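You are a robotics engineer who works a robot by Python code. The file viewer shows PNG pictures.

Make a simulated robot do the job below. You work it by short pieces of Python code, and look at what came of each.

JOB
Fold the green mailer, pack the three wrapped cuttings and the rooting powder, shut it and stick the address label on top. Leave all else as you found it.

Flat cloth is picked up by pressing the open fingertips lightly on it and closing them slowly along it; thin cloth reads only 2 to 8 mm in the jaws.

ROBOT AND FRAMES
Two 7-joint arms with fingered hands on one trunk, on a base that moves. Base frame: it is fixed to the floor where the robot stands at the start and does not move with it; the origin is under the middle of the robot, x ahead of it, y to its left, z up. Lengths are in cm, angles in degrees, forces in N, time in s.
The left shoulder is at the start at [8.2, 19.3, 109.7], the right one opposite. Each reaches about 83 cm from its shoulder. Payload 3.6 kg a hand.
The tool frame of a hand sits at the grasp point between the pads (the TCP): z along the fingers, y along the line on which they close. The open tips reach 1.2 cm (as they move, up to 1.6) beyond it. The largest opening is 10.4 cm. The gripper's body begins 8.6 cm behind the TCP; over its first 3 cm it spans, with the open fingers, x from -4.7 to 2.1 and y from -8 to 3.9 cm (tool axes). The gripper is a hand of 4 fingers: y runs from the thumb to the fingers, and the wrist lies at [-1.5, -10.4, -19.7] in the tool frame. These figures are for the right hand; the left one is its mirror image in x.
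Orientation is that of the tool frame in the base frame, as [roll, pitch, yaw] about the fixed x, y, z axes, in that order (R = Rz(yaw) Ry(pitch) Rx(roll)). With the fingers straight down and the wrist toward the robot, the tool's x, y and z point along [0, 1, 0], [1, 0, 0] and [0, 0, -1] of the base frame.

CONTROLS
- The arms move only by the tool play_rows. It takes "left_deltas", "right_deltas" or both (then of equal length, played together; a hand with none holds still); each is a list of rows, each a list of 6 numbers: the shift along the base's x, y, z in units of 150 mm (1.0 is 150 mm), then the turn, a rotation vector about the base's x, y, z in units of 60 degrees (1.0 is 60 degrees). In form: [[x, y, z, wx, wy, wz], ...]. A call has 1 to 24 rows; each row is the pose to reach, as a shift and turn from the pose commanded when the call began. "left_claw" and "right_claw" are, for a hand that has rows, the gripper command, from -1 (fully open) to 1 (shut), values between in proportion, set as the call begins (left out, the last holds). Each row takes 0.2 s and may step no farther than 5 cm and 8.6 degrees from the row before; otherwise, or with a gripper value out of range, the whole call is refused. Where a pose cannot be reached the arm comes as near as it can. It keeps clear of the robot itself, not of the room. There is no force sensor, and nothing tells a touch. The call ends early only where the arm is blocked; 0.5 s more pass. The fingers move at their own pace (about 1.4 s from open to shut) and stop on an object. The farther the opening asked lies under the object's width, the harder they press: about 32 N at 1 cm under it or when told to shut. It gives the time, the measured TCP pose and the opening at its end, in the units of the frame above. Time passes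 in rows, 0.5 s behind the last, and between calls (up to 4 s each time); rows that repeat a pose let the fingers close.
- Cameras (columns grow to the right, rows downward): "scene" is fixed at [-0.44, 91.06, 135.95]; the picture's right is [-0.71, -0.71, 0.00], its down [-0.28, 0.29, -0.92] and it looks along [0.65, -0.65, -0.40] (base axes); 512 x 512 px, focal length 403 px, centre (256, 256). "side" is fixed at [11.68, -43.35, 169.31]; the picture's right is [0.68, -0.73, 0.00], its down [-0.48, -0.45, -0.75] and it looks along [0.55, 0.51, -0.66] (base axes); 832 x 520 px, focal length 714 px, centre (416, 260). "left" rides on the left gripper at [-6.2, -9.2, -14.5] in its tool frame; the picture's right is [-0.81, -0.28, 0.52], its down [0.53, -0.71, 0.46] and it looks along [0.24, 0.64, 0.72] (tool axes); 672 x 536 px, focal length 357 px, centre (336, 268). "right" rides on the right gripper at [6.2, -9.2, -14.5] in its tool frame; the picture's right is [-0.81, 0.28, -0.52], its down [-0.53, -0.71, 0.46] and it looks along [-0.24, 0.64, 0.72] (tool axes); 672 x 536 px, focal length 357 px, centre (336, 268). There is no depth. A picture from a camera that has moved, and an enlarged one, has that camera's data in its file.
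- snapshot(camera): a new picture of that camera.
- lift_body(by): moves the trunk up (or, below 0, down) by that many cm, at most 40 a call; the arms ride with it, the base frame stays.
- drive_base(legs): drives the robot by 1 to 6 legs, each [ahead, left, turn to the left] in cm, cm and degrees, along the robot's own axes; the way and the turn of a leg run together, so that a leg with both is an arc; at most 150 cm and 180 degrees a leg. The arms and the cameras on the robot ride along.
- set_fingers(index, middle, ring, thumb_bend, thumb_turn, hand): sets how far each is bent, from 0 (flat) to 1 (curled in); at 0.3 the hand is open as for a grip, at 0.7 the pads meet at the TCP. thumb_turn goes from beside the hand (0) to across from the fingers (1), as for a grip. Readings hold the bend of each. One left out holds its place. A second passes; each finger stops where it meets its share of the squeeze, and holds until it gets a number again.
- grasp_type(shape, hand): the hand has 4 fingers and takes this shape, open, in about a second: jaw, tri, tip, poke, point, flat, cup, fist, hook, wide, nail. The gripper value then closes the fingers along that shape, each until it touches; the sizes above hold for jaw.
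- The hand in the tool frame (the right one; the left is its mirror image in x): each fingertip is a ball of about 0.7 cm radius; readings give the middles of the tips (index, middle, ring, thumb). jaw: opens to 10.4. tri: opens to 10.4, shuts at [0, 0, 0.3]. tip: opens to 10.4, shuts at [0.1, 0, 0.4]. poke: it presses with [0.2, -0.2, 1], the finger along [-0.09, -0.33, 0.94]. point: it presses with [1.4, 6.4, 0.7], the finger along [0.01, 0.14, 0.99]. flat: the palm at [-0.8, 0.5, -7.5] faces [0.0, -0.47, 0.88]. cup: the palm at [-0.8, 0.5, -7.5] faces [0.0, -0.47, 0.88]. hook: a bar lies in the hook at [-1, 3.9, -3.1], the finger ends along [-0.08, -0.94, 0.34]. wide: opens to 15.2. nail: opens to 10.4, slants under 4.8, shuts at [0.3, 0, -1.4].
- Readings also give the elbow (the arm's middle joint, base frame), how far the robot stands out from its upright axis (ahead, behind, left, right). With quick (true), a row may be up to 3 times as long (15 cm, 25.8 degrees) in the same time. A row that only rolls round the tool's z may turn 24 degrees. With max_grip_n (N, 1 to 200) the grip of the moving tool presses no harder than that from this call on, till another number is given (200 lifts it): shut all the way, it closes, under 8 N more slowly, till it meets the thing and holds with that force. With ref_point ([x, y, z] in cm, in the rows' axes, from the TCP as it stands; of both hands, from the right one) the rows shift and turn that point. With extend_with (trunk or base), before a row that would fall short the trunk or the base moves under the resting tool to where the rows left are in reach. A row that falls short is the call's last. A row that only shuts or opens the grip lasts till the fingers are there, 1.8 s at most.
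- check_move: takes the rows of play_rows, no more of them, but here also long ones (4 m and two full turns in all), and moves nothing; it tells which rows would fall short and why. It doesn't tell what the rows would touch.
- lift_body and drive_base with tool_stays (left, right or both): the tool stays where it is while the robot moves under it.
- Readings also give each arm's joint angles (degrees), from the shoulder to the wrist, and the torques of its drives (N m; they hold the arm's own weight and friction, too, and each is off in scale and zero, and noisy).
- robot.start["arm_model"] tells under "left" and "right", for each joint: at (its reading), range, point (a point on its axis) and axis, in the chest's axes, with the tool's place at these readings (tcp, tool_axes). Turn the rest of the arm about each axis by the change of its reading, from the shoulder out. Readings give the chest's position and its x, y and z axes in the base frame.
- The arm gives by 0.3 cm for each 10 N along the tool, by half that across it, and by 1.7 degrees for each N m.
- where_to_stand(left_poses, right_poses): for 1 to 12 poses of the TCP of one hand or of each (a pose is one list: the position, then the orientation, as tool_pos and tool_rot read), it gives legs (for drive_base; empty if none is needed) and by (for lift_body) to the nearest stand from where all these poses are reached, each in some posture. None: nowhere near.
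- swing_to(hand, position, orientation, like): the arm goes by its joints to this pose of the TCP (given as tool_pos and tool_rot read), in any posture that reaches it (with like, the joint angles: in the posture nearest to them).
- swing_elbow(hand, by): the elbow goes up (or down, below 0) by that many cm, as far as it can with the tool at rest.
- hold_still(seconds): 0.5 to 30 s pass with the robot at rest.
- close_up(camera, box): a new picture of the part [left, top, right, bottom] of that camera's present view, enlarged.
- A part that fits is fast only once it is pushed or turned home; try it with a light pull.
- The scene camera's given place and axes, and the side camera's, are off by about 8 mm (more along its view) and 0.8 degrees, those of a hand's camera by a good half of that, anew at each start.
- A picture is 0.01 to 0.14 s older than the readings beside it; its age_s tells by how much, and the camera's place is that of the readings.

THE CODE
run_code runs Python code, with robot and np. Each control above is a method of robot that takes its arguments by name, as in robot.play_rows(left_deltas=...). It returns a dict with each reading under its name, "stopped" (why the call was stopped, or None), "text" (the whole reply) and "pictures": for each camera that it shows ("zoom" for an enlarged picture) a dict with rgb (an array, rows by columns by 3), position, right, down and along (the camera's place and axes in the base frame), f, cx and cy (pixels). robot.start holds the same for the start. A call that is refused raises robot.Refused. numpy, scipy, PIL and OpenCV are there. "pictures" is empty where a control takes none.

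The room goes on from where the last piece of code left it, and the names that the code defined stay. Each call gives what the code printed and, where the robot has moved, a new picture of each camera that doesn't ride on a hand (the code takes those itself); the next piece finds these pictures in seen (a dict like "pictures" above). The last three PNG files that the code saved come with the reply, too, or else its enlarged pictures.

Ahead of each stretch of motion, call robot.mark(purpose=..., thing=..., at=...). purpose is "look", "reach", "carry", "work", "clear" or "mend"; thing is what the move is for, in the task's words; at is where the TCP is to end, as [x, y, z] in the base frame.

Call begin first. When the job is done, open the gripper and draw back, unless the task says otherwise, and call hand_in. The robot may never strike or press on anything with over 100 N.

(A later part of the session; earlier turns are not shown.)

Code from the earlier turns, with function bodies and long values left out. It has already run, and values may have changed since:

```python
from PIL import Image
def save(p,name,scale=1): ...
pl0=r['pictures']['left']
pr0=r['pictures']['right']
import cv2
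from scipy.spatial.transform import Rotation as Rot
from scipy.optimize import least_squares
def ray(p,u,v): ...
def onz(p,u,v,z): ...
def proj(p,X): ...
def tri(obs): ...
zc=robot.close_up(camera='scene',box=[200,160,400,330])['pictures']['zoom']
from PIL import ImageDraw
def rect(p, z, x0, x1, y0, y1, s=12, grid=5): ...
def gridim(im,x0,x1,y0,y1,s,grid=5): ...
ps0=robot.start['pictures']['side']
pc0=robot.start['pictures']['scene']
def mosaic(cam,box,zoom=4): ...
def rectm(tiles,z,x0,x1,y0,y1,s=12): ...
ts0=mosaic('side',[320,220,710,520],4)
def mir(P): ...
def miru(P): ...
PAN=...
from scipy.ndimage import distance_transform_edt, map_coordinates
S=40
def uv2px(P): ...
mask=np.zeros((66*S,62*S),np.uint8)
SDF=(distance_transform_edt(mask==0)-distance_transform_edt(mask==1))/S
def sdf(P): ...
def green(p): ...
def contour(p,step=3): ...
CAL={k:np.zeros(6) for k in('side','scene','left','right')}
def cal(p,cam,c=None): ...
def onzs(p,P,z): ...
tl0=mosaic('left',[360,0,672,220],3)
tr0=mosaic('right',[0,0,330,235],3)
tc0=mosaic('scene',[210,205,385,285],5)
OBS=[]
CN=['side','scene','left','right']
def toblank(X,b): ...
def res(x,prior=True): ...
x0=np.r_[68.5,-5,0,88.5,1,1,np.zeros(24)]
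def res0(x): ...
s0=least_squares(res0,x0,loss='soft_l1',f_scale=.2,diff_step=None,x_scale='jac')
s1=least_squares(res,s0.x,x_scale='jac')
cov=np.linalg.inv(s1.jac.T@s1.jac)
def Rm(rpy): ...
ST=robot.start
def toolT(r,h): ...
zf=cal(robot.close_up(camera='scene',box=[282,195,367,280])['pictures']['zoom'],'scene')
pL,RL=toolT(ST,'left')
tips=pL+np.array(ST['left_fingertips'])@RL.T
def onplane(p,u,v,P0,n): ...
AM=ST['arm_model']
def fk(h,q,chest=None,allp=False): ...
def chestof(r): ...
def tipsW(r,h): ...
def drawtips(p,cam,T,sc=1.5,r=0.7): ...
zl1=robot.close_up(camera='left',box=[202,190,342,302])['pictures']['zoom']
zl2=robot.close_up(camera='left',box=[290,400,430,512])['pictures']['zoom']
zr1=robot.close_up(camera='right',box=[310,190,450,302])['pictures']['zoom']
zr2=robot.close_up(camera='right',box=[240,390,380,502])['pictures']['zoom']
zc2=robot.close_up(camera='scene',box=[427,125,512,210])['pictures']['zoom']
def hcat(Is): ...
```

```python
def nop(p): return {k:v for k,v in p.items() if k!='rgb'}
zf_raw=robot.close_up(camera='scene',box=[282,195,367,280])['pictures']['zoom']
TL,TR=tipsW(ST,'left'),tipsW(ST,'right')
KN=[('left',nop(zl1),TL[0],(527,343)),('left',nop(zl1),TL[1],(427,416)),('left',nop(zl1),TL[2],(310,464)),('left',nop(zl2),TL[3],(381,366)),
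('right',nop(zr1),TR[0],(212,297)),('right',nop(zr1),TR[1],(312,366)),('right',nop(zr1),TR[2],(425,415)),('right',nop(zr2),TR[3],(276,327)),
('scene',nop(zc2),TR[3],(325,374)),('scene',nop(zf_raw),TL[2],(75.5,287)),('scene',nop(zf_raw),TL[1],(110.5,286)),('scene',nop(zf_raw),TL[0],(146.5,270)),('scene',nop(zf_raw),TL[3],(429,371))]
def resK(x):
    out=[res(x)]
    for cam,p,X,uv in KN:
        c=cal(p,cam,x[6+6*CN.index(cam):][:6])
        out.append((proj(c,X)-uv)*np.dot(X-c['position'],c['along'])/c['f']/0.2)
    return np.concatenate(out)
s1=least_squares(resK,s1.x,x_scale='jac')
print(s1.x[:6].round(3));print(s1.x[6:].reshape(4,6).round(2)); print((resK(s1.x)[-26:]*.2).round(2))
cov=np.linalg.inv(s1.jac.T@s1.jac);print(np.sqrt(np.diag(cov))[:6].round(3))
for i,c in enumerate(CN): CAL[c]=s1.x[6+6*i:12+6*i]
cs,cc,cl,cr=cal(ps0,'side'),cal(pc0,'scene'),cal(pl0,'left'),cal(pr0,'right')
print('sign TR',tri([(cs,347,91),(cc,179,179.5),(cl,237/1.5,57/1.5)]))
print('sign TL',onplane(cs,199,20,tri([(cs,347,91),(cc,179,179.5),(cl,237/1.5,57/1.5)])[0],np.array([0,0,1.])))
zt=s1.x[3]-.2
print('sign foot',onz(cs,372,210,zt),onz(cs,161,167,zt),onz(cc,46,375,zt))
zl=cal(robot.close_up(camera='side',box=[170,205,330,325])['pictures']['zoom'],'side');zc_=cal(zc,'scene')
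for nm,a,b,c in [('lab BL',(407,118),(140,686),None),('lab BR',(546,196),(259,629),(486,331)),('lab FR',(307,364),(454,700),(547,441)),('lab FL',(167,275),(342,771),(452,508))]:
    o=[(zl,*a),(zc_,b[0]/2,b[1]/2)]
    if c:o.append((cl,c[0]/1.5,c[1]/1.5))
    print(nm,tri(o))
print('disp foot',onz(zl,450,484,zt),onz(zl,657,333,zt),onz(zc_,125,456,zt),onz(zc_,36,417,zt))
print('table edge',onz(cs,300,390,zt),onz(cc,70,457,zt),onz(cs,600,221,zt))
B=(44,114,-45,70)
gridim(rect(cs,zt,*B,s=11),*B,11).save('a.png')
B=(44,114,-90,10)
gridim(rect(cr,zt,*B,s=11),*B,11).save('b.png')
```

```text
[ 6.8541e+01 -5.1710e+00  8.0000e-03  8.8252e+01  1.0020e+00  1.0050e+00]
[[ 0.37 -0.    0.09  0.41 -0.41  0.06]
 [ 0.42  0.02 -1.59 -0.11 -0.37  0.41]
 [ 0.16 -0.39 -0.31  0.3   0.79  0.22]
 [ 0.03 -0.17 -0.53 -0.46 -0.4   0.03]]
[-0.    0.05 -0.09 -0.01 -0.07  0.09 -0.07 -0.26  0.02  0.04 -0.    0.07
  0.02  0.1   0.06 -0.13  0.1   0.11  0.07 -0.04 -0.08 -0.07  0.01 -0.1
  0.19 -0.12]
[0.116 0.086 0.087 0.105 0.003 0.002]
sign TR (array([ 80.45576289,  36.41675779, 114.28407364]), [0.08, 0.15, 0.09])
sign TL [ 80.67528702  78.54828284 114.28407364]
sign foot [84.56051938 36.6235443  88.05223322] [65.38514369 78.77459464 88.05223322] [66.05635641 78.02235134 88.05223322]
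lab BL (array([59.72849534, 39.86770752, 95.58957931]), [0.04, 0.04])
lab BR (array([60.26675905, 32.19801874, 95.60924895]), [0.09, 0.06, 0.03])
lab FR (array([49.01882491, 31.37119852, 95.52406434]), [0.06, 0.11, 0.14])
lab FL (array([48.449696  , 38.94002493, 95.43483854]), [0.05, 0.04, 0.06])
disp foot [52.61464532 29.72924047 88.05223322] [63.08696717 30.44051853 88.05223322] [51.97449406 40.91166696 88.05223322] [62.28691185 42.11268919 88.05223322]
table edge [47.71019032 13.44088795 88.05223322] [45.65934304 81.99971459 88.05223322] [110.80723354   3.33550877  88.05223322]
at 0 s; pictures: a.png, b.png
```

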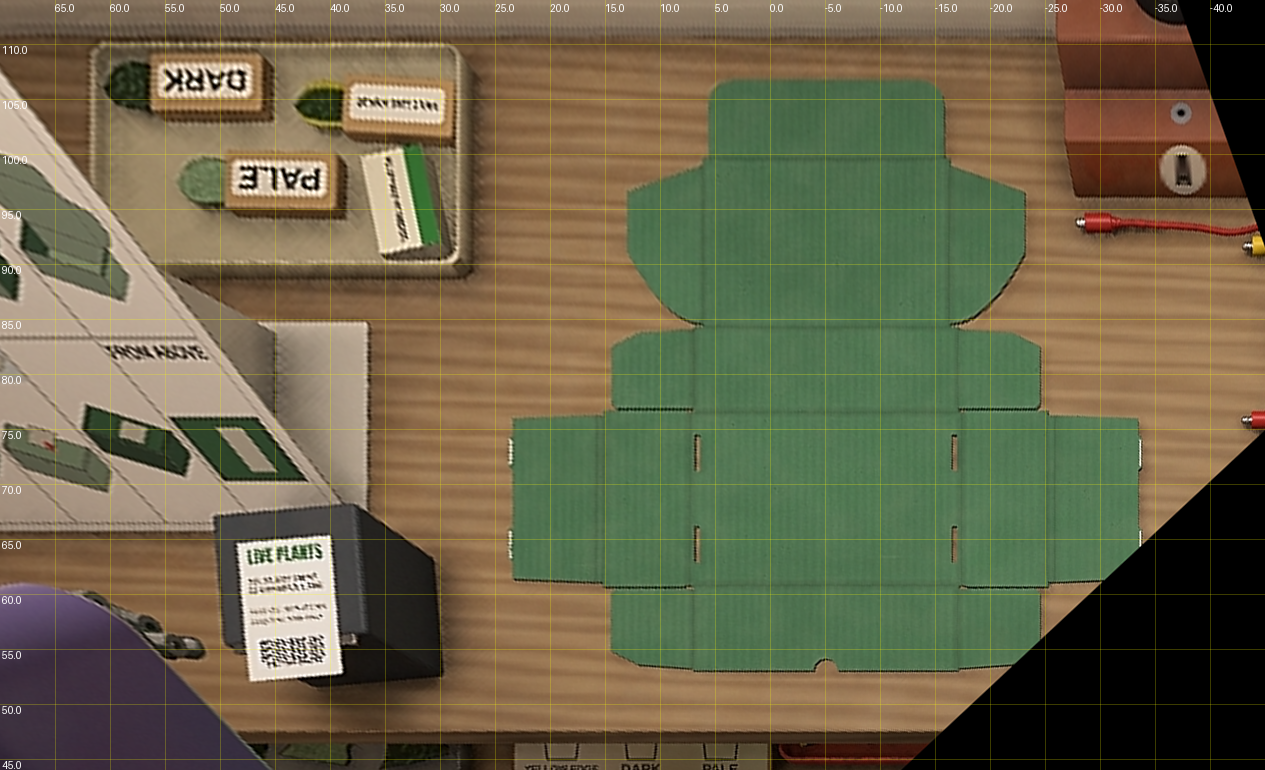

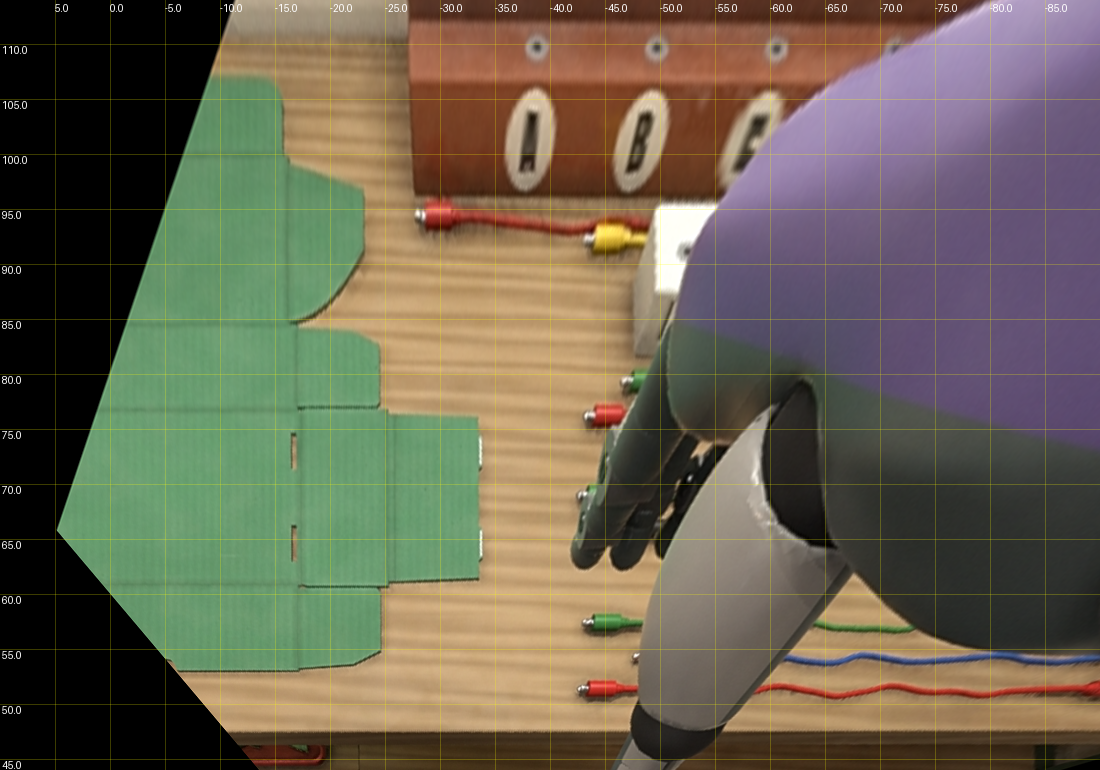

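```python
np.set_printoptions(suppress=True,precision=2,linewidth=160)
def U(v): v=np.array(v,float);return v/np.linalg.norm(v)
def Rax(a,deg): return Rot.from_rotvec(U(a)*np.radians(deg)).as_matrix()
EX,EY,EZ=np.eye(3)
R0=Rm([180,0,90])
def ori(yaw=0,pitch=0,roll=0,ax=(0,0.8,0.6)):
    # nominal hand; roll about the tool-frame axis ax; pitch>0 lifts the fingers forward; yaw>0 to the left
    return Rax(EZ,yaw)@Rax(EY,-pitch)@R0@Rax(ax,roll)
LIM={h:np.array(AM[h]['range']) for h in AM}
def ik(h,p,R,q0,chest,it=60,bias=0.02):
    q=np.array(q0,float);lo,hi=LIM[h].T;mid=(lo+hi)/2
    for k in range(it):
        t,Rt,P,A=fk(h,q,chest,True)
        e=np.r_[(p-t)/30,Rot.from_matrix(R@Rt.T).as_rotvec()]
        if np.linalg.norm(e)<1e-3 and k>3:break
        J=np.vstack([np.cross(A,t-P).T/30,A.T])
        w=np.clip(np.minimum(q-lo,hi-q)/25,0.03,1)
        Jw=J*w
        Jp=(Jw.T@np.linalg.inv(J@Jw.T+1e-3*np.eye(6)))
        g=np.radians(np.clip(lo+25-q,0,None)-np.clip(q-hi+25,0,None))*0.15
        dq=Jp@e+(np.eye(7)-Jp@J)@g
        dq*=min(1,0.25/max(1e-9,abs(dq).max()))
        q=np.clip(q+np.degrees(dq),lo,hi)
    return q,np.linalg.norm(p-t),np.degrees(np.linalg.norm(e[3:])),P
def interp(a,b,ds=4.5,da=8.0,n=None):
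    rv=Rot.from_matrix(b[1]@a[1].T).as_rotvec()
    if n is None: n=max(1,int(np.ceil(max(np.linalg.norm(b[0]-a[0])/ds,np.degrees(np.linalg.norm(rv))/da))))
    return [(a[0]+(b[0]-a[0])*s,Rot.from_rotvec(rv*s).as_matrix()@a[1]) for s in np.arange(1,n+1)/n]
def at(tip,R,tt): return (np.array(tip,float)-R@np.array(tt,float),R)
def simseq(h,keys,q0,chest,names=None):
    cur=fk(h,q0,chest);q=q0
    for i,k in enumerate(keys):
        worst=0
        for p,R in interp(cur,k):
            q,ep,ea,P=ik(h,p,R,q,chest);worst=max(worst,ep)
        print((names[i] if names else i),'q',q.round(0),'err %.1f %.1f worst %.1f'%(ep,ea,worst),'elb',P[3].round(0),'wr',P[5].round(0))
        cur=k
    return q
FT=(-1.1,10.6,-1.9)
for dx in (5,10):
    ch=(chestof(ST)[0]+[dx,-5,0],chestof(ST)[1]);print('dx',dx)
    K={'fw0':at((39.5,-12,86),ori(45,37),FT),'fw1':at((46,-12,93),ori(45,20),FT),
       'mid':at((60,-25,100),ori(50,20,80),FT),
       'nailup':at((76,-23.5,88.9),ori(70,12,180),FT),
       'lid45':at((73,-19,100),ori(80,20,135),FT),'lid110':at((57,-17,100),ori(100,20,90),FT),
       'bear0':at((62,-23,92.5),ori(120,5,60),FT),'bear1':at((55,-16,92.5),ori(80,0,0),FT),
       'fear0':at((43,-23,92.5),ori(40,5,0),FT),'side0':at((45.5,-24,86.5),ori(40,37,0),FT),'side1':at((50,-18,100),ori(60,10,0),FT),
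       'inner':(np.array([51,-17,91.5]),ori(80,0))}
    simseq('right',list(K.values()),np.array(ST['right_joint angles']),ch,list(K))
    th=(0,-2.5,-1)
    simseq('right',[K['fw0'],at((76,-23.5,88.9),ori(70,20),th),at((77,-20,88.9),ori(70,45),th)],np.array(ST['right_joint angles']),ch,['fw0','thnail','thunder'])
    simseq('left',[(np.array([72,-2,89.2]),ori(-30)),(np.array([56,-2,89.2]),ori(-30))],np.array(ST['left_joint angles']),ch)
```

```text
dx 5
fw0 q [ 143.  121. -147.  144. -160.   -0. -169.] err 15.7 21.1 worst 15.7 elb [  0. -52. 102.] wr [ 25. -39.  94.]
fw1 q [ 132.   98. -123.  144. -143.   30. -144.] err 12.2 13.7 worst 12.8 elb [ 12. -56. 108.] wr [ 32. -36. 100.]
mid q [ 106.   89.  -76.  113.  -26.   45. -168.] err 0.0 0.0 worst 8.0 elb [ 17. -56. 109.] wr [ 44. -46. 108.]
nailup q [110.  38. -85.  32.  -9.  75. -98.] err 0.0 0.0 worst 0.0 elb [ 39. -41. 104.] wr [ 67. -47.  99.]
lid45 q [ 118.   32.  -80.   24.  -13.   99. -135.] err 0.0 0.0 worst 0.0 elb [ 41. -39. 108.] wr [ 69. -46. 107.]
lid110 q [ 100.   47.  -51.   67.  -36.  108. -167.] err 0.0 0.0 worst 0.0 elb [ 35. -46. 102.] wr [ 63. -43. 108.]
bear0 q [ 112.   27.  -52.   22.  -75.  115. -172.] err 6.9 64.9 worst 6.9 elb [ 42. -37. 106.] wr [ 70. -44. 106.]
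bear1 q [  75.   46.  -19.  107.  -90.   98. -172.] err 3.8 45.2 worst 6.4 elb [ 30. -46.  95.] wr [ 52. -36. 111.]
fear0 q [ -61.   62.   88.  144.  -92.   44. -172.] err 8.3 21.0 worst 8.3 elb [  1. -53. 110.] wr [ 28. -43. 108.]
side0 q [ -42.   68.   26.  131. -152.  -15. -162.] err 0.0 0.0 worst 7.5 elb [  4. -54. 104.] wr [ 25. -42.  88.]
side1 q [ -66.   68.  124.  128. -164.  -60.  -61.] err 28.3 52.7 worst 28.3 elb [  4. -54. 113.] wr [ 30. -47. 123.]
inner q [  -3.  147.   14.  114. -164.  -29.  -99.] err 1.1 6.9 worst 1.1 elb [ 31. -41. 130.] wr [ 50. -30. 111.]
fw0 q [ 143.  121. -147.  144. -160.   -0. -169.] err 15.7 21.1 worst 15.7 elb [  0. -52. 102.] wr [ 25. -39.  94.]
thnail q [ 123.   16. -143.   15. -160.  -72.  -93.] err 0.5 0.7 worst 14.7 elb [ 44. -31. 106.] wr [ 72. -37. 104.]
thunder q [ 113.   17. -128.   10. -145.  -76. -104.] err 1.2 1.1 worst 1.2 elb [ 43. -30. 101.] wr [ 70. -38.  97.]
0 q [-57. 147.  89.  77.  75. -54.  26.] err 7.4 6.9 worst 7.4 elb [ 41.  29. 110.] wr [ 64.  11. 109.]
1 q [-50. 140.  80. 118.  61. -60.  58.] err 0.0 0.0 worst 2.7 elb [ 39.  32. 112.] wr [ 48.   5. 109.]
dx 10
fw0 q [ 131.  125. -147.  144. -164.   -7. -172.] err 14.3 18.4 worst 16.3 elb [  2. -51. 105.] wr [ 25. -39.  92.]
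fw1 q [  96.  119.  -99.  144. -143.   16. -152.] err 21.7 23.7 worst 21.7 elb [  7. -53. 115.] wr [ 30. -43. 100.]
mid q [  24.  130.  -25.  122. -140.  -50.  -51.] err 0.0 0.0 worst 16.6 elb [ 24. -49. 128.] wr [ 44. -46. 108.]
nailup q [ -42.  137.   30.   60. -137.  -70.   57.] err 0.0 0.0 worst 0.0 elb [ 42. -45. 113.] wr [ 67. -47.  99.]
lid45 q [ -37.  137.   39.   58. -150.  -87.   26.] err 0.0 0.0 worst 0.0 elb [ 42. -44. 116.] wr [ 69. -46. 107.]
lid110 q [ -17.  142.   11.   84. -159.  -96.  -37.] err 0.0 0.0 worst 0.0 elb [ 39. -43. 124.] wr [ 63. -43. 108.]
bear0 q [ -41.  147.    5.   38. -164. -114.  -81.] err 7.1 15.2 worst 7.1 elb [ 44. -41. 114.] wr [ 69. -53. 106.]
bear1 q [   6.  147.   -4.  119. -162.  -36. -114.] err 0.0 0.1 worst 4.4 elb [ 33. -42. 132.] wr [ 52. -37. 110.]
fear0 q [  59.  147.  -66.  144. -159.  -12. -122.] err 14.9 15.3 worst 14.9 elb [  8. -44. 132.] wr [ 28. -47. 111.]
side0 q [ 122.  116. -147.  135. -150.  -21. -169.] err 0.2 0.2 worst 12.5 elb [  6. -53. 107.] wr [ 25. -42.  88.]
side1 q [  39.  143.  -27.  142. -155.  -27. -111.] err 0.0 0.0 worst 2.7 elb [ 18. -44. 134.] wr [ 38. -39. 114.]
inner q [   3.  147.   11.  126. -163.  -24. -101.] err 0.5 4.4 worst 0.5 elb [ 34. -41. 131.] wr [ 50. -29. 111.]
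fw0 q [ 131.  125. -147.  144. -164.   -7. -172.] err 14.3 18.4 worst 16.3 elb [  2. -51. 105.] wr [ 25. -39.  92.]
thnail q [ 138.   30. -144.   54. -161.  -54. -100.] err 0.0 0.0 worst 12.8 elb [ 46. -38. 115.] wr [ 73. -37. 104.]
thunder q [ 124.   33. -129.   49. -146.  -61. -117.] err 0.0 0.0 worst 0.0 elb [ 46. -40. 108.] wr [ 72. -38.  97.]
0 q [-57. 147.  88.  91.  70. -56.  36.] err 1.6 1.6 worst 1.6 elb [ 46.  29. 110.] wr [ 64.   6. 109.]
1 q [-48. 138.  79. 129.  58. -64.  67.] err 0.0 0.0 worst 0.0 elb [ 43.  33. 113.] wr [ 48.   5. 109.]
at 0 s; pictures: none, as the robot has not moved
```

```python
def skew(a): return np.array([[0,-a[2],a[1]],[a[2],0,-a[0]],[-a[1],a[0],0]])
_M={h:(np.array(AM[h]['point']),np.array([U(a) for a in AM[h]['axis']]),np.array(AM[h]['at'])) for h in AM}
_K={h:[(skew(a),skew(a)@skew(a)) for a in _M[h][1]] for h in AM}
def fk(h,q,chest=None,allp=False):
    PT,AXS,AT=_M[h];R=np.eye(3);t=np.zeros(3);P=np.zeros((7,3));A=np.zeros((7,3));an=np.radians(np.asarray(q)-AT)
    for i in range(7):
        P[i]=R@PT[i]+t;A[i]=R@AXS[i]
        Ri=np.eye(3)+np.sin(an[i])*_K[h][i][0]+(1-np.cos(an[i]))*_K[h][i][1]
        t=R@(PT[i]-Ri@PT[i])+t;R=R@Ri
    tcp=R@np.array(AM[h]['tcp'])+t;Rt=R@np.array(AM[h]['tool_axes']).T
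    cp,cR=chest
    if allp: return cp+cR@tcp,cR@Rt,cp+P@cR.T,A@cR.T
    return cp+cR@tcp,cR@Rt
QP=np.array([70,50,-30,90,40,-50,0.]);QS=np.array([70,25,90,200,110,100,130.])
def ikp(h,p,R,q0,chest,qp=QP,zmin=97):
    def f(q):
        t,Rt,P,A=fk(h,q,chest,True)
        return np.r_[(t-p)*10,Rot.from_matrix(R@Rt.T).as_rotvec()*300,(q-qp)/QS,max(0,zmin-P[3][2])*np.clip((P[3][0]-32)/8,0,1)*.5]
    s=least_squares(f,np.clip(q0,LIM[h][:,0]+1,LIM[h][:,1]-1),bounds=(LIM[h][:,0],LIM[h][:,1]),max_nfev=200)
    t,Rt,P,A=fk(h,s.x,chest,True)
    return s.x,np.linalg.norm(t-p),P
def showk(h,K,ch,q=QP):
    for n,(p,R) in K.items():
        q,e,P=ikp(h,p,R,q,ch);print('%-8s'%n,q.round(0),'err %.1f'%e,'elb',P[3].round(0),'wr',P[5].round(0))
for dx in (5,10):
    ch=(chestof(ST)[0]+[dx,-5,0],chestof(ST)[1]);print('dx',dx)
    showk('right',K,ch)
    showk('right',{'thnail':at((76,-23.5,88.9),ori(70,20),th),'thunder':at((77,-20,88.9),ori(70,45),th)},ch)
    showk('left',{'h0':(np.array([72,-2,89.2]),ori(-30)),'h1':(np.array([56,-2,89.2]),ori(-30))},ch)
```

```text
dx 5
fw0      [ 29.  84. -68. 144.  96.  32. -63.] err 0.0 elb [ 14. -55. 103.] wr [ 20. -32.  88.]
fw1      [  4. 108.  -4. 144. 164.  10. -82.] err 4.5 elb [ 20. -54. 117.] wr [ 33. -34. 100.]
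mid      [  8.  94.  18. 113. 161. -43.   5.] err 0.0 elb [ 17. -55. 111.] wr [ 44. -46. 108.]
nailup   [-66. 147.  96.  21. 164. -82.  85.] err 2.0 elb [ 41. -39. 106.] wr [ 68. -48. 102.]
lid45    [-63. 147. 103.  26. 164. -98.  46.] err 0.1 elb [ 41. -39. 107.] wr [ 69. -45. 107.]
lid110   [ -58.  128.   87.   67.  164. -101.   -2.] err 0.0 elb [ 35. -47. 109.] wr [ 63. -43. 108.]
bear0    [ -52.  147.   69.   35.  144. -115.  -60.] err 4.0 elb [ 41. -39. 111.] wr [ 70. -42. 109.]
bear1    [-29. 115.  56. 107. 129. -54. -55.] err 0.0 elb [ 27. -52. 115.] wr [ 52. -37. 110.]
fear0    [ 14.  45.  43. 144.  89. -92. -12.] err 3.7 elb [  9. -48.  89.] wr [ 30. -42. 108.]
side0    [-18.  37.  25. 131. 110. -33. -73.] err 0.0 elb [ -4. -44.  93.] wr [ 25. -42.  88.]
side1    [ 51.  52.  13. 133.  95. -93. -13.] err 0.0 elb [ 22. -49.  93.] wr [ 38. -39. 114.]
inner    [ 86.  47. -39. 114.  91. -85. -24.] err 0.0 elb [ 33. -46.  98.] wr [ 51. -28. 111.]
thnail   [113.  15. -34.  11.  93. -79. -84.] err 0.5 elb [ 44. -31. 107.] wr [ 72. -37. 104.]
thunder  [105.  15. -17.  11. 104. -79. -96.] err 0.9 elb [ 43. -31. 103.] wr [ 71. -38.  97.]
h0       [109.  22. -67.  74.  61. -67.  18.] err 0.0 elb [ 43.  23. 104.] wr [ 64.   5. 109.]
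h1       [ 98.  36. -62. 118.  52. -83.  43.] err 0.0 elb [ 38.  30. 100.] wr [ 48.   5. 109.]
dx 10
fw0      [ 31.  85. -83. 144.  83.  40. -60.] err 0.5 elb [ 18. -55. 104.] wr [ 20. -32.  87.]
fw1      [ 67.  99. -70. 144. -84.   4. 153.] err 7.0 elb [ 18. -56. 112.] wr [ 35. -37.  98.]
mid      [ 58. 104. -38. 122.  -6.  40. 172.] err 0.0 elb [ 18. -55. 116.] wr [ 44. -46. 108.]
nailup   [ 143.   59. -140.  108.   90.   25.  172.] err 8.2 elb [ 36. -50. 114.] wr [ 55. -35.  98.]
lid45    [ 143.   47. -147.   80.   45.   73.  172.] err 6.6 elb [ 40. -46. 115.] wr [ 64. -41.  99.]
lid110   [ 137.   60. -115.   84.   -8.   92.  172.] err 0.0 elb [ 36. -50. 113.] wr [ 63. -43. 108.]
bear0    [ 135.   27. -147.   35.   -9.  115.  109.] err 0.4 elb [ 47. -37. 113.] wr [ 74. -42. 108.]
bear1    [ 72.  65. -27. 119. -78.  82. 143.] err 0.0 elb [ 29. -52. 100.] wr [ 52. -37. 110.]
fear0    [107. 125. -88. 144. -60.  42. 140.] err 5.6 elb [  3. -52. 114.] wr [ 31. -45. 107.]
side0    [ 49. 101. -90. 135.  68.  43. -24.] err 0.0 elb [ 17. -56. 113.] wr [ 25. -42.  88.]
side1    [ 95. 104. -55. 142. -60.  46. 152.] err 0.0 elb [ 15. -55. 113.] wr [ 38. -39. 114.]
inner    [ 91.  58. -49. 126. -84.  75. 161.] err 0.0 elb [ 35. -50. 102.] wr [ 51. -28. 111.]
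thnail   [ 98.  33. -45.  54. 105. -72. -64.] err 0.0 elb [ 44. -39. 100.] wr [ 73. -37. 104.]
thunder  [ 91.  31. -42.  49. 130. -65. -83.] err 0.0 elb [ 43. -39.  97.] wr [ 72. -38.  97.]
h0       [105.  28. -66.  90.  57. -72.  27.] err 0.0 elb [ 46.  26. 102.] wr [ 64.   5. 109.]
h1       [ 95.  37. -61. 129.  50. -88.  49.] err 0.0 elb [42. 31. 99.] wr [ 48.   5. 109.]
at 0 s; pictures: none, as the robot has not moved
```

```python
ZT=88.02
BOX={'c':np.array([68.55,-5.17]),'yaw':0.0,'a':{k:0.0 for k in PAN}}
def panT(box):
    T={'base':(Rax(EZ,box['yaw']),np.r_[box['c'],ZT+0.1])}
    for n,(pa,poly,hp,ha) in PAN.items():
        if pa is None: continue
        Rp,tp=T[pa];Rh=Rax(np.r_[ha,0],box['a'][n]);h=np.r_[hp,0.]
        T[n]=(Rp@Rh,tp+Rp@(h-Rh@h))
    return T
def bpt(box,n,u,v,w=0.):
    R,t=panT(box)[n];return R@np.array([u,v,w])+t
def wb(box,**a):
    b={'c':box['c'].copy(),'yaw':box['yaw'],'a':dict(box['a'])};b['a'].update(a);return b
def overlay(p,cam,box=None,sc=1.0,pts=None,raw=False):
    c=cal(p,cam);I=Image.fromarray(p['rgb'])
    if sc!=1:I=I.resize((int(I.width*sc),int(I.height*sc)),Image.LANCZOS)
    d=ImageDraw.Draw(I,'RGBA')
    if box is not None:
        T=panT(box)
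        for n,(pa,poly,_,_) in PAN.items():
            R,t=T[n];X=np.c_[np.array(poly),np.zeros(len(poly))]@R.T+t
            dep=(X-c['position'])@c['along'];uv=proj(c,X)*sc
            for i in range(len(X)):
                j=(i+1)%len(X)
                if dep[i]>1 and dep[j]>1: d.line([tuple(uv[i]),tuple(uv[j])],fill=(255,60,60,170))
    for X in (pts if pts is not None else []):
        r=X[3] if len(X)>3 else .7;X=np.array(X[:3]);dep=np.dot(X-c['position'],c['along'])
        if dep>1:
            u,v=proj(c,X)*sc;rr=r*sc*c['f']/dep;d.ellipse([u-rr,v-rr,u+rr,v+rr],outline=(255,255,0,200))
    return I
def snap(cam,box=None):
    if box is None: return robot.snapshot(camera=cam)['pictures'][cam]
    return robot.close_up(camera=cam,box=[int(b) for b in box])['pictures']['zoom']
SZ={'side':(832,520),'scene':(512,512),'left':(672,536),'right':(672,536)}
def zoomat(cam,X,width):
    p=cal(snap(cam),cam);u,v=proj(p,X);W,H=SZ[cam]
    w=np.clip(width*p['f']/np.dot(np.array(X)-p['position'],p['along']),W/6,W);h=w*H/W
    l=np.clip(u-w/2,0,W-w);t=np.clip(v-h/2,0,H-h)
    return snap(cam,[l,t,l+w,t+h])
LAST=dict(ST);CMD={h:toolT(ST,h) for h in('left','right')};LOG=[]
def upd(r):
    global LAST
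    LAST.update({k:v for k,v in r.items() if k not in('pictures',)});LOG.append({k:v for k,v in r.items() if k!='pictures'})
    if r.get('stopped'): print('STOPPED:',r['stopped'])
    return r
def status(hs=('left','right')):
    for h in hs:
        p,R=toolT(LAST,h)
        print(h,'pos',p,'dev',p-CMD[h][0],'rot dev',np.degrees(Rot.from_matrix(R@CMD[h][1].T).as_rotvec()),'w',LAST[h+'_grip_width'],'\n   q',np.array(LAST[h+'_joint angles']),'tau',np.array(LAST[h+'_joint torques']),'elb',LAST[h+'_elbow'],'\n   tips',tipsW(LAST,h).round(2).tolist())
    print('t',LAST['t'],'chest',LAST['chest position'])
def deltas(h,rows):
    p0,R0_=CMD[h]
    return [[float(x) for x in np.r_[(p-p0)/15,np.degrees(Rot.from_matrix(R@R0_.T).as_rotvec())/60]] for p,R in rows]
def path(h,keys,ds=4.5,da=8.0,start=None):
    cur=start or CMD[h];out=[]
    for k in keys:
        n=k[2] if len(k)>2 else None
        out+=interp(cur,k[:2],ds,da,n);cur=k[:2]
    return out
def play(left=None,right=None,**kw):
    rows={h:list(r) for h,r in(('left',left),('right',right)) if r is not None}
    n=max(len(r) for r in rows.values())
    for h in rows: rows[h]+=[rows[h][-1]]*(n-len(rows[h]))
    k=int(np.ceil(n/24));cuts=np.linspace(0,n,k+1).round().astype(int)
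    for a,b in zip(cuts[:-1],cuts[1:]):
        args={h+'_deltas':deltas(h,rows[h][a:b]) for h in rows}
        r=upd(robot.play_rows(**args,**kw))
        if r.get('stopped'):
            print(r['text'])
            for h in rows: CMD[h]=toolT(r,h)
            return r
        for h in rows: CMD[h]=rows[h][b-1]
    return r
def check(left=None,right=None):
    args={h+'_deltas':deltas(h,[k[:2] for k in r]) for h,r in(('left',left),('right',right)) if r is not None}
    print(robot.check_move(**args)['text'])
def mark(purpose,thing,p): robot.mark(purpose=purpose,thing=thing,at=[round(float(x),1) for x in p])
mark('reach','green mailer, front wall',[36,-33,92])
r=upd(robot.grasp_type(shape='flat',hand='right'));print(r['text'])
zA=snap('scene',[415,115,512,212]);zB=snap('right')
overlay(zA,'scene',None,2,tipsW(LAST,'right')).save('a.png');overlay(zB,'right',BOX,1.5,tipsW(LAST,'right')).save('b.png')
```

```text
t: 0.9
left_tool_pos: [39.35, 31.46, 106.79]
left_tool_rot: [180.0, -0.1, 90.0]
left_grip_width: 10.38
left_shape: jaw
left_bend: [0.3, 0.3, 0.3, 0.3, 0.97]
left_fingertips: [[-0.62, 5.8, 0.29], [1.18, 5.99, 0.43], [2.83, 5.94, 0.01], [0.02, -5.84, 0.21]]
left_joint angles: [50.7, 93.7, 19.2, 131.6, 92.7, -87.7, 42.8]
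left_joint torques: [6.27, 10.21, 7.98, -2.0, -0.63, 0.37, -0.02]
left_elbow: [10.03, 50.34, 113.36]
right_tool_pos: [40.02, -37.09, 106.74]
right_tool_rot: [179.9, 0.0, 90.0]
right_grip_width: 0.0
right_shape: flat
right_bend: [0.0, 0.03, 0.03, 0.34, 0.14]
right_fingertips: [[1.19, 9.73, -2.39], [-1.13, 10.22, -1.57], [-3.28, 9.44, -2.06], [4.9, 5.18, -4.39]]
right_joint angles: [101.9, 96.9, -34.7, 124.3, -86.6, 84.7, -149.6]
right_joint torques: [4.2, 4.85, 8.42, -1.49, -0.28, -0.47, -0.06]
right_elbow: [7.0, -50.24, 112.71]
trunk travel left (down, up): [-32.9, 20.8]
robot x, y, heading: [-0.1, -0.45, 0.1]
stands out: [51.3, 27.9, 57.2, 57.2]
chest position: [6.57, -0.14, 110.77]
chest axes: [[0.8406, 0.0, -0.5417], [0.0, 1.0, 0.0], [0.5417, 0.0, 0.8406]]
at 1 s; pictures: scene, side, a.png, b.png
```

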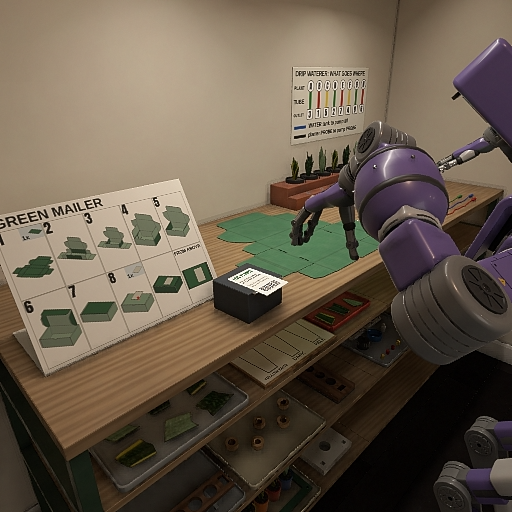

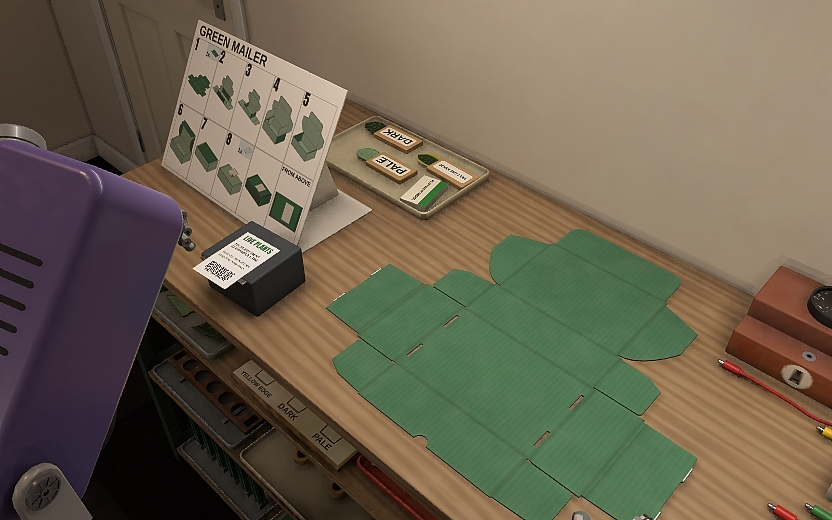

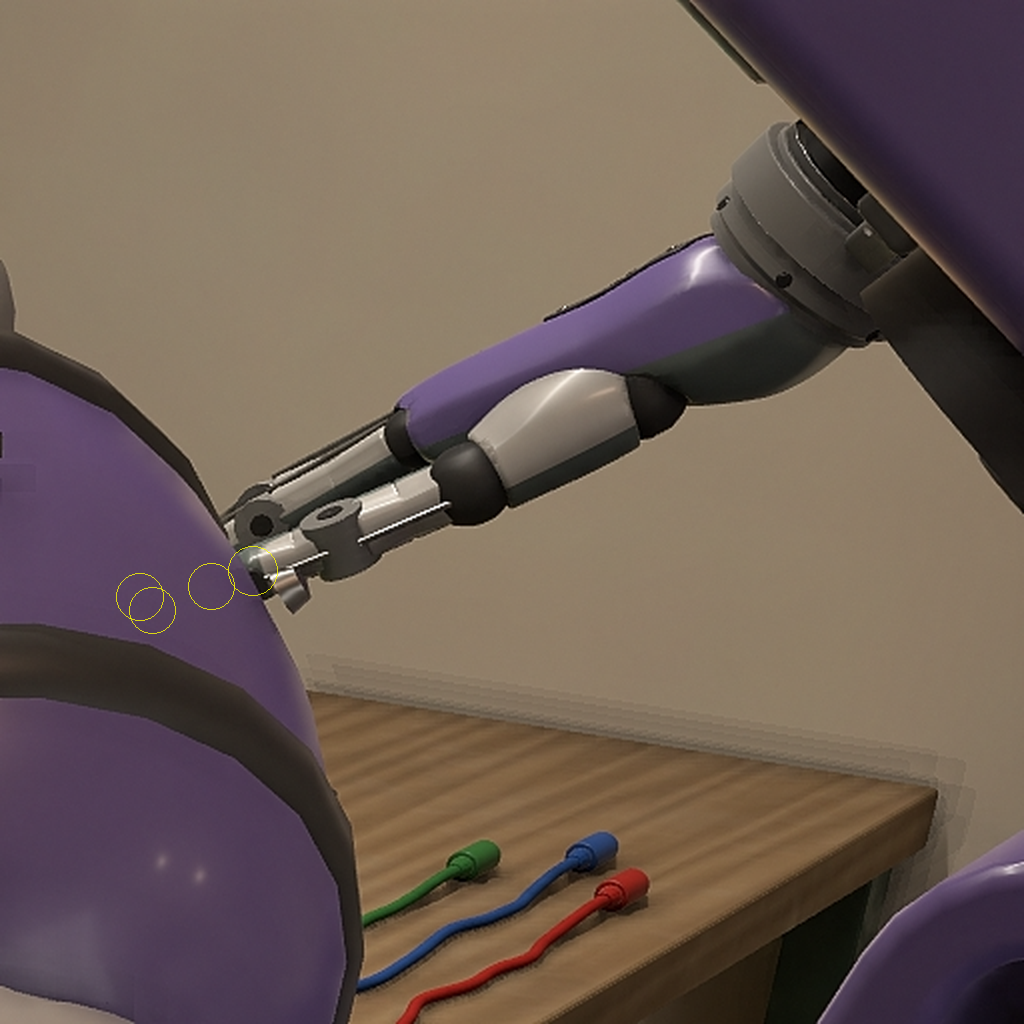

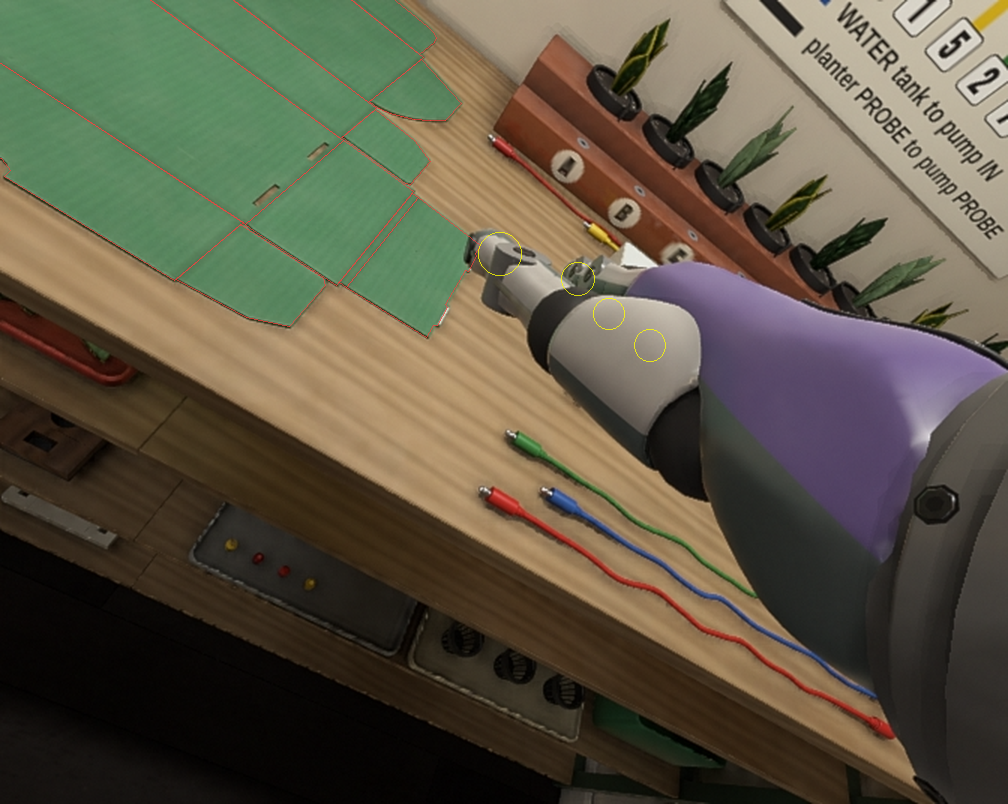

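```python
pR,RR=toolT(LAST,'right');c=cal(zA,'scene');c2=cal(zc2,'scene')
for cam_,nm,u,v,xt in [(c,'idxMCP',405,432,.9),(c,'idxPIP',262,524,2.0),(c,'thCMC',655,400,1.0),(c,'thMCP',468,482,3.4),(c,'thIP',335,540,4.4),(c,'flange',790,235,-1.5),(c,'palmtop',720,235,-1.5),(c,'palmbot',760,395,0),(c,'knuckletop',400,400,-1),
   (c2,'J idxMCP',322,375,.9),(c2,'J idxPIP',227,545,1.7),(c2,'J midPIP',183,503,-.2),(c2,'J thCMC',590,330,1),(c2,'J thMCP',618,525,.4),(c2,'J thIP',632,670,1.1)]:
    X=onplane(cam_,u/2,v/2,pR+RR[:,0]*xt,RR[:,0]);print(nm,((X-pR)@RR).round(2))
def rej(a,b): 
    return tri([(c,a[0]/2,a[1]/2),(cal(zB,'right'),b[0]/1.5,b[1]/1.5)])
for nm,a,b in[('thCMC',(655,400),(690,445)),('thMCP',(468,482),(570,330)),('thIP',(335,540),(520,282))]:
    X,e=rej(a,b);print(nm,((X-pR)@RR).round(2),e)
```

```text
idxMCP [ 0.9   3.18 -7.98]
idxPIP [ 2.    6.26 -5.14]
thCMC [ 1.   -3.19 -9.61]
thMCP [ 3.4   0.4  -7.28]
thIP [ 4.4   3.28 -5.44]
flange [ -1.5   -4.91 -13.85]
palmtop [ -1.5   -3.19 -13.7 ]
palmbot [-0.   -5.46 -9.87]
knuckletop [-1.    4.14 -8.53]
J idxMCP [ 0.9   3.06 -7.94]
J idxPIP [ 1.7   4.3  -3.68]
J midPIP [-0.2   6.27 -4.18]
J thCMC [ 1.   -2.87 -9.72]
J thMCP [ 0.4  -4.22 -5.18]
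J thIP [ 1.1  -5.42 -1.96]
thCMC [ 1.29 -3.25 -9.68] [0.04, 0.04]
thMCP [ 2.96  0.55 -7.2 ] [0.0, 0.0]
thIP [ 4.14  3.36 -5.37] [0.03, 0.03]
at 1 s; pictures: none, as the robot has not moved
```

```python
MCP=np.array([[.9,3.1,-7.95],[-1.1,3.6,-8.3],[-3.1,3.0,-8.2],[1.2,-3.2,-9.7]])
LEN=np.array([[4.25,2.6,1.85],[4.7,2.8,1.95],[4.4,2.65,1.87],[4.75,3.45,2.2]])
def finger(i,tip):
    m=MCP[i];L=LEN[i];d=np.array(tip)-m;D=np.linalg.norm(d);e=d/D
    dors=np.cross([-1,0,0],e) if i<3 else np.cross([1,0,0],e)
    dors=U(dors);k=(1,.75) if i<3 else (.8,1)
    def ch(a):
        an=np.cumsum([0,a*k[0],a*k[1]]);return np.cumsum(np.c_[L*np.cos(an),-L*np.sin(an)],0)
    lo,hi=0,1.9
    for _ in range(25):
        a=(lo+hi)/2
        if np.linalg.norm(ch(a)[-1])>D:lo=a
        else:hi=a
    C=ch(a);th=np.arctan2(C[-1,1],C[-1,0]);c,s=np.cos(-th),np.sin(-th);C=C@np.array([[c,s],[-s,c]]);C*=D/C[-1,0]
    return np.vstack([m,m+np.outer(C[:,0],e)+np.outer(C[:,1],dors)])
def handS(h,tips):
    tips=np.array(tips,float).copy()
    if h=='left':tips[:,0]*=-1
    S=[];N=[]
    for i,nm in enumerate(['idx','mid','ring','th']):
        J=finger(i,tips[i]);rj=[1.05,.95,.9,.7] if i<3 else [1.4,1.2,1.1,.72];rs=[.82,.76,.72] if i<3 else [1.6,.95,.8]
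        for j in range(4):S.append([*J[j],rj[j]]);N.append(nm+['0','1','2','T'][j])
        for j in range(3):
            for s in((.25,.5,.75) if j==0 else (.33,.67) if j==1 else (.5,)):S.append([*(J[j]*(1-s)+J[j+1]*s),rs[j]]);N.append(nm+'s%d'%j)
    for x in(-3.2,-1.9,-.6,.8):
        for s in np.linspace(0,1,5):S.append([x,2.3-6.3*s,-8.4-3.2*s,1.5+.3*s]);N.append('palm')
    for p in[(-1.5,-5.6,-13.6,3.7),(-1.5,-7.8,-16.2,3.8),(-1.5,-10.4,-19.7,4.4)]:S.append(p);N.append('wrist')
    S.append((6.2,-9.2,-14.5,1.8));N.append('cam')
    S=np.array(S)
    if h=='left':S[:,0]*=-1
    return S,N
def hw(HS,pose): S=HS[0];return np.c_[S[:,:3]@pose[1].T+pose[0],S[:,3]]
def armS(h,q,ch):
    t,R,P,A=fk(h,q,ch,True);w=P[5];a=U(P[4]-w);S=[[*(w+a*s),r] for s,r in((5,5),(9,6.2),(13,6.2),(18,5))]
    S+=[[*P[3],6.5],[*((P[3]+P[4])/2),5.5],[*((P[3]+P[2])/2),5.5]]
    return np.array(S)
def poly_sd(P,poly):
    A=np.array(poly,float);Bq=np.roll(A,-1,0);E=Bq-A
    D=P[:,None,:]-A[None];t=np.clip((D*E).sum(-1)/(E*E).sum(-1),0,1);d=np.linalg.norm(D-t[...,None]*E,axis=-1).min(1)
    y=P[:,1:2];cr=((A[:,1]>y)!=(Bq[:,1]>y))&(P[:,0:1]<E[:,0]*(y-A[:,1])/(E[:,1]+1e-12)+A[:,0])
    return np.where(cr.sum(1)%2==1,-d,d)
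def pan_d(S,n,T):
    R,t=T[n];Q=(S[:,:3]-t)@R;d2=np.maximum(poly_sd(Q[:,:2],PAN[n][1]),0)
    return np.hypot(d2,np.maximum(abs(Q[:,2])-.1,0))-S[:,3],Q
def aabb(S,lo,hi):
    lo,hi=np.array(lo),np.array(hi);q=np.maximum(lo-S[:,:3],S[:,:3]-hi)
    return np.linalg.norm(np.maximum(q,0),axis=1)+np.minimum(q.max(1),0)-S[:,3]
def sign_d(S):
    n=poly_sd(S[:,[0,2]],[(65.5,88),(80.3,114.4),(80.9,114.4),(79,104),(85,88)]);dy=np.maximum(36.4-S[:,1],S[:,1]-78.8)
    return np.hypot(np.maximum(n,0),np.maximum(dy,0))+np.minimum(np.maximum(n,dy),0)-S[:,3]
def env_d(S):
    return {'table':aabb(S,(47.3,-120,0),(120,85,ZT)),'wall':110.3-S[:,0]-S[:,3],'disp':aabb(S,(52,29.6,80),(63.2,42.2,95.7)),'label':aabb(S,(48.4,31.3,95.4),(60,40,95.7)),
            'sign':sign_d(S),'planter':aabb(S,(96,-100,80),(111,-27.3,97)),'cables':aabb(S,(50,-100,80),(96,-42,89.6)),'pump':aabb(S,(81,-100,80),(92,-47,94))}
def clear(S,N,box,other=None,lim=1.0,skip=()):
    T=panT(box);D=env_d(S)
    if box is not None:
        for n in PAN:D[n]=pan_d(S,n,T)[0]
    if other is not None:D['other']=(np.linalg.norm(S[:,None,:3]-other[None,:,:3],axis=-1)-S[:,3:4]-other[None,:,3]).min(1)
    return ' '.join('%s:%.2f(%s)'%(n,d.min(),N[d.argmin()] if d.argmin()<len(N) else 'arm%d'%(d.argmin()-len(N))) for n,d in D.items() if d.min()<lim and n not in skip)
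def curHS(h): return handS(h,LAST[h+'_fingertips'])
HL=curHS('left');HRf=curHS('right');CH=chestof(LAST)
FLAT=np.array(LAST['right_fingertips']);JAWL=np.array(LAST['left_fingertips'])
def holdpose(u,v,tilt,dz,box=BOX,yaw=-90,tips=JAWL):
    R=Rax(EY,-tilt)@ori(yaw);a,b=R@tips[0],R@tips[3]
    d=U(a-b);ax=np.cross(d,EZ);R=Rax(ax,-np.degrees(np.arcsin(d[2])))@R
    m=R@(tips[0]+tips[3])/2
    return (bpt(box,'base',u,v,.1+.7+dz)-m,R)
Lpre=holdpose(1.5,4.5,12,5);qL,e,P=ikp('left',*Lpre,QP,CH);print(qL,e,P[3],P[5])
def simswing(h,q1,HS,box,other=None,n=10,lim=3):
    q0=np.array(LAST[h+'_joint angles']);a,b=fk(h,q0,CH)[0],fk(h,q1,CH)[0]
    for s in np.linspace(0,1,n+1):
        q=q0+(q1-q0)*s;p=fk(h,q,CH);dev=np.linalg.norm(np.cross(p[0]-a,U(b-a)))
        print(round(s,1),p[0].round(0),'dev %.0f'%dev,clear(np.vstack([hw(HS,p),armS(h,q,CH)]),HS[1],box,other,lim))
simswing('left',qL,HL,BOX)
BOX2=wb(BOX);BOX2['c'][0]-=16.2
Lh2=holdpose(1.5,4.5,12,0,BOX2);q2,e,P=ikp('left',*Lh2,qL,CH);print(q2,e,P[3],P[5])
for a in(90,110,120):print(a,clear(np.vstack([hw(HL,Lh2),armS('left',q2,CH)]),HL[1],wb(BOX2,F=a),None,2))
for yaw in(45,60,70):
  for nm,tip,pit in(('pre',(38,-28,86),44),('a',(39.3,-11,86.3),44),('b',(45.5,-11,93.5),25)):
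    k=at(tip,ori(yaw,pit),FLAT[1])
    for seed in([60,60,-30,110,90,-20,0],[20,60,0,130,120,-20,-60],[80,70,-60,120,30,20,0]):
        q,e,P=ikp('right',*k,seed,CH);print(yaw,nm,q.round(0),round(e,1),P[3].round(0),P[5].round(0))
```

```text
[121.69  -2.42 -51.74  16.42  86.72 -78.54 -79.29] 0.016266328531916927 [ 39.35  15.51 110.88] [ 67.65  10.13 113.64]
0.0 [ 39.  31. 107.] dev 0 
0.1 [ 43.  34. 107.] dev 5 
0.2 [ 47.  35. 105.] dev 9 
0.3 [ 52.  35. 103.] dev 12 
0.4 [ 57.  33. 100.] dev 14 disp:1.92(thT) label:1.86(thT)
0.5 [61. 28. 97.] dev 14 disp:-1.07(thT) label:-0.46(thT)
0.6 [65. 22. 95.] dev 13 disp:1.99(th2) label:2.14(arm2)
0.7 [68. 15. 94.] dev 10 disp:2.48(arm2) label:2.18(arm3) iL:2.83(thT)
0.8 [69.  9. 93.] dev 7 table:2.65(thT) oL:2.45(thT) sL:2.54(thT) iL:2.76(thT)
0.9 [70.  3. 93.] dev 3 
1.0 [70. -1. 94.] dev 0 
[102.3   30.57 -63.6   96.98  84.01 -68.64 -34.47] 0.0005982883161734704 [ 35.11  32.74 101.02] [ 51.48  10.12 108.64]
90 table:0.18(thT) base:-0.02(thT) oL:1.30(thT)
110 table:0.18(thT) base:-0.02(thT) oL:1.30(thT)
120 table:0.18(thT) base:-0.02(thT) F:1.96(ths0) oL:1.30(thT)
45 pre [ 51.  98. -86. 110.  45.  57.   8.] 0.0 [  8. -51. 111.] [ 19. -48.  85.]
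45 pre [-13.  34.  35. 110. 132. -59. -94.] 0.0 [ -8. -38.  91.] [ 19. -48.  85.]
45 pre [ 51.  98. -86. 110.  45.  57.   8.] 0.0 [  8. -51. 111.] [ 19. -48.  85.]
45 a [-14.  61.  -4. 132.  17.  12.  18.] 0.0 [ -1. -47.  97.] [ 20. -31.  85.]
45 a [-13.  39.   7. 132. 115. -24. -86.] 0.0 [ -7. -39.  91.] [ 20. -31.  85.]
45 a [-14.  61.  -4. 132.  17.  12.  18.] 0.0 [ -1. -47.  97.] [ 20. -31.  85.]
45 b [ 65.  95. -58. 144.  38. -12.  37.] 0.7 [ 10. -51. 111.] [ 28. -31. 101.]
45 b [ 14.  48.  15. 144.  72. -55. -13.] 0.7 [  4. -43.  90.] [ 28. -31. 101.]
45 b [ 65.  95. -58. 144.  38. -12.  37.] 0.7 [ 10. -51. 111.] [ 28. -31. 101.]
60 pre [ 50.  94. -76.  97.  23.  64.  29.] 0.0 [  9. -51. 109.] [ 25. -52.  85.]
60 pre [  2.  39.  32.  97. 129. -79. -92.] 0.0 [ -2. -40.  89.] [ 25. -52.  85.]
60 pre [ 50.  94. -76.  97.  23.  64.  29.] 0.0 [  9. -51. 109.] [ 25. -52.  85.]
60 a [ -1.  42.   9. 122. 121. -45. -86.] 0.0 [ -2. -41.  89.] [ 26. -35.  85.]
60 a [ -1.  42.   9. 122. 121. -45. -86.] 0.0 [ -2. -41.  89.] [ 26. -35.  85.]
60 a [ 32.  84. -52. 122.  28.  30.  17.] 0.0 [ 10. -50. 104.] [ 26. -35.  85.]
60 b [ 68.  92. -55. 132. 127. -20. -56.] 0.0 [ 10. -51. 110.] [ 33. -34. 101.]
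60 b [ 24.  49.  14. 132.  92. -64. -34.] 0.0 [  8. -43.  89.] [ 33. -34. 101.]
60 b [ 61.  92. -48. 132. -53.  20. 124.] 0.0 [ 10. -51. 110.] [ 33. -34. 101.]
70 pre [ 12.  43.  27.  88. 128. -91. -93.] 0.0 [  3. -42.  88.] [ 29. -54.  85.]
70 pre [ 12.  43.  27.  88. 128. -91. -93.] 0.0 [  3. -42.  88.] [ 29. -54.  85.]
70 pre [ 46.  88. -63.  88.   9.  71.  41.] 0.0 [ 10. -51. 107.] [ 29. -54.  85.]
70 a [  9.  44.   6. 114. 123. -57. -87.] 0.0 [  2. -41.  88.] [ 30. -37.  85.]
70 a [  9.  44.   6. 114. 123. -57. -87.] 0.0 [  2. -41.  88.] [ 30. -37.  85.]
70 a [ 14.  71. -18. 114. -19.  39.  63.] 0.0 [  7. -49.  98.] [ 30. -37.  85.]
70 b [ 33.  50.   8. 122. 101. -72. -45.] 0.0 [ 11. -43.  90.] [ 37. -36. 101.]
70 b [ 33.  50.   8. 122. 101. -72. -45.] 0.0 [ 11. -43.  90.] [ 37. -36. 101.]
70 b [ 31.  65.   0. 122. -69.  56. 130.] 0.0 [ 11. -48.  96.] [ 37. -36. 101.]
at 1 s; pictures: none, as the robot has not moved
```

```python
Lh1=holdpose(1.0,4.5,22,0);Lh2=holdpose(1.0,4.5,22,0,BOX2)
for k in(Lh1,Lh2):
    q2,e,P=ikp('left',*k,qL,CH);print(q2,e,P[3],P[5])
SL2=np.vstack([hw(HL,Lh2),armS('left',q2,CH)])
for a in(110,115,120,125):print(a,clear(SL2,HL[1],wb(BOX2,F=a,B=a),None,2))
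Lmid=(np.array([60,6,101.]),Rax(EY,-16)@ori(-70))
qL,e,P=ikp('left',*Lmid,q2,CH);print(qL,e,P[3],P[5])
simswing('left',qL,HL,BOX,lim=5)
for tip,yaw,pit in(((37,-28,88),55,40),):
    Rpre=at(tip,ori(yaw,pit),FLAT[1])
    qR,e,P=ikp('right',*Rpre,[2,39,32,97,129,-79,-92],CH);print(qR,e,P[3],P[5])
    simswing('right',qR,HRf,BOX,lim=6)
```

```text
[110.11  14.17 -64.64  53.33  89.53 -62.21 -66.63] 0.0017224322661242772 [ 38.66  24.2  104.11] [ 63.76  10.28 107.84]
[ 98.97  34.04 -63.02 107.22  73.08 -64.07 -31.  ] 0.0004906510604168666 [33.76 34.43 99.86] [ 47.56  10.27 107.84]
110 table:0.18(thT) base:-0.02(thT) F:0.95(ths0) B:1.97(ring1) lid:1.08(wrist) fL:0.99(wrist) oL:1.30(thT)
115 table:0.18(thT) base:-0.02(thT) F:0.56(ths0) B:1.31(ring1) lid:-0.40(wrist) fL:-0.62(wrist) tuck:1.17(wrist) oL:1.30(thT)
120 table:0.18(thT) base:-0.02(thT) F:0.17(ths0) B:0.68(ring1) eFL:1.96(ths0) lid:-1.92(wrist) fL:-2.35(wrist) tuck:0.12(wrist) oL:1.30(thT)
125 table:0.18(thT) base:-0.02(thT) F:-0.12(ths0) B:0.15(ring1) eFL:1.71(ths0) lid:-3.45(wrist) fL:-3.70(wrist) tuck:-0.20(wrist) oL:1.30(thT)
[111.4   35.08 -55.06  93.57  81.44 -73.83 -21.74] 0.0004978857701156393 [ 34.96  35.09 106.  ] [ 52.48  16.34 119.36]
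0.0 [ 39.  31. 107.] dev 0 
0.1 [ 41.  32. 106.] dev 2 
0.2 [ 43.  31. 105.] dev 3 
0.3 [ 46.  30. 103.] dev 5 
0.4 [ 48.  28. 102.] dev 6 
0.5 [ 51.  25. 102.] dev 6 
0.6 [ 53.  22. 101.] dev 6 
0.7 [ 55.  18. 101.] dev 5 
0.8 [ 57.  14. 101.] dev 4 
0.9 [ 59.  10. 101.] dev 2 
1.0 [ 60.   6. 101.] dev 0 
[ -5.74  36.04  41.12 108.02 125.11 -74.84 -84.13] 0.0006829598055537262 [ -5.05 -39.3   89.46] [ 21.53 -50.74  88.62]
0.0 [ 40. -37. 107.] dev 0 
0.1 [ 41. -25. 109.] dev 13 
0.2 [ 41. -17. 115.] dev 22 
0.3 [ 43. -16. 124.] dev 23 
0.4 [ 48. -23. 128.] dev 18 
0.5 [ 55. -32. 125.] dev 12 
0.6 [ 60. -40. 113.] dev 17 
0.7 [ 59. -43.  98.] dev 21 table:3.43(thT) cables:3.77(th2)
0.8 [ 52. -41.  86.] dev 19 table:-2.20(idxT) cables:4.27(palm) iR:5.29(midT)
0.9 [ 43. -37.  79.] dev 11 table:-0.71(ringT)
1.0 [ 32. -33.  80.] dev 0
at 1 s; pictures: none, as the robot has not moved
```

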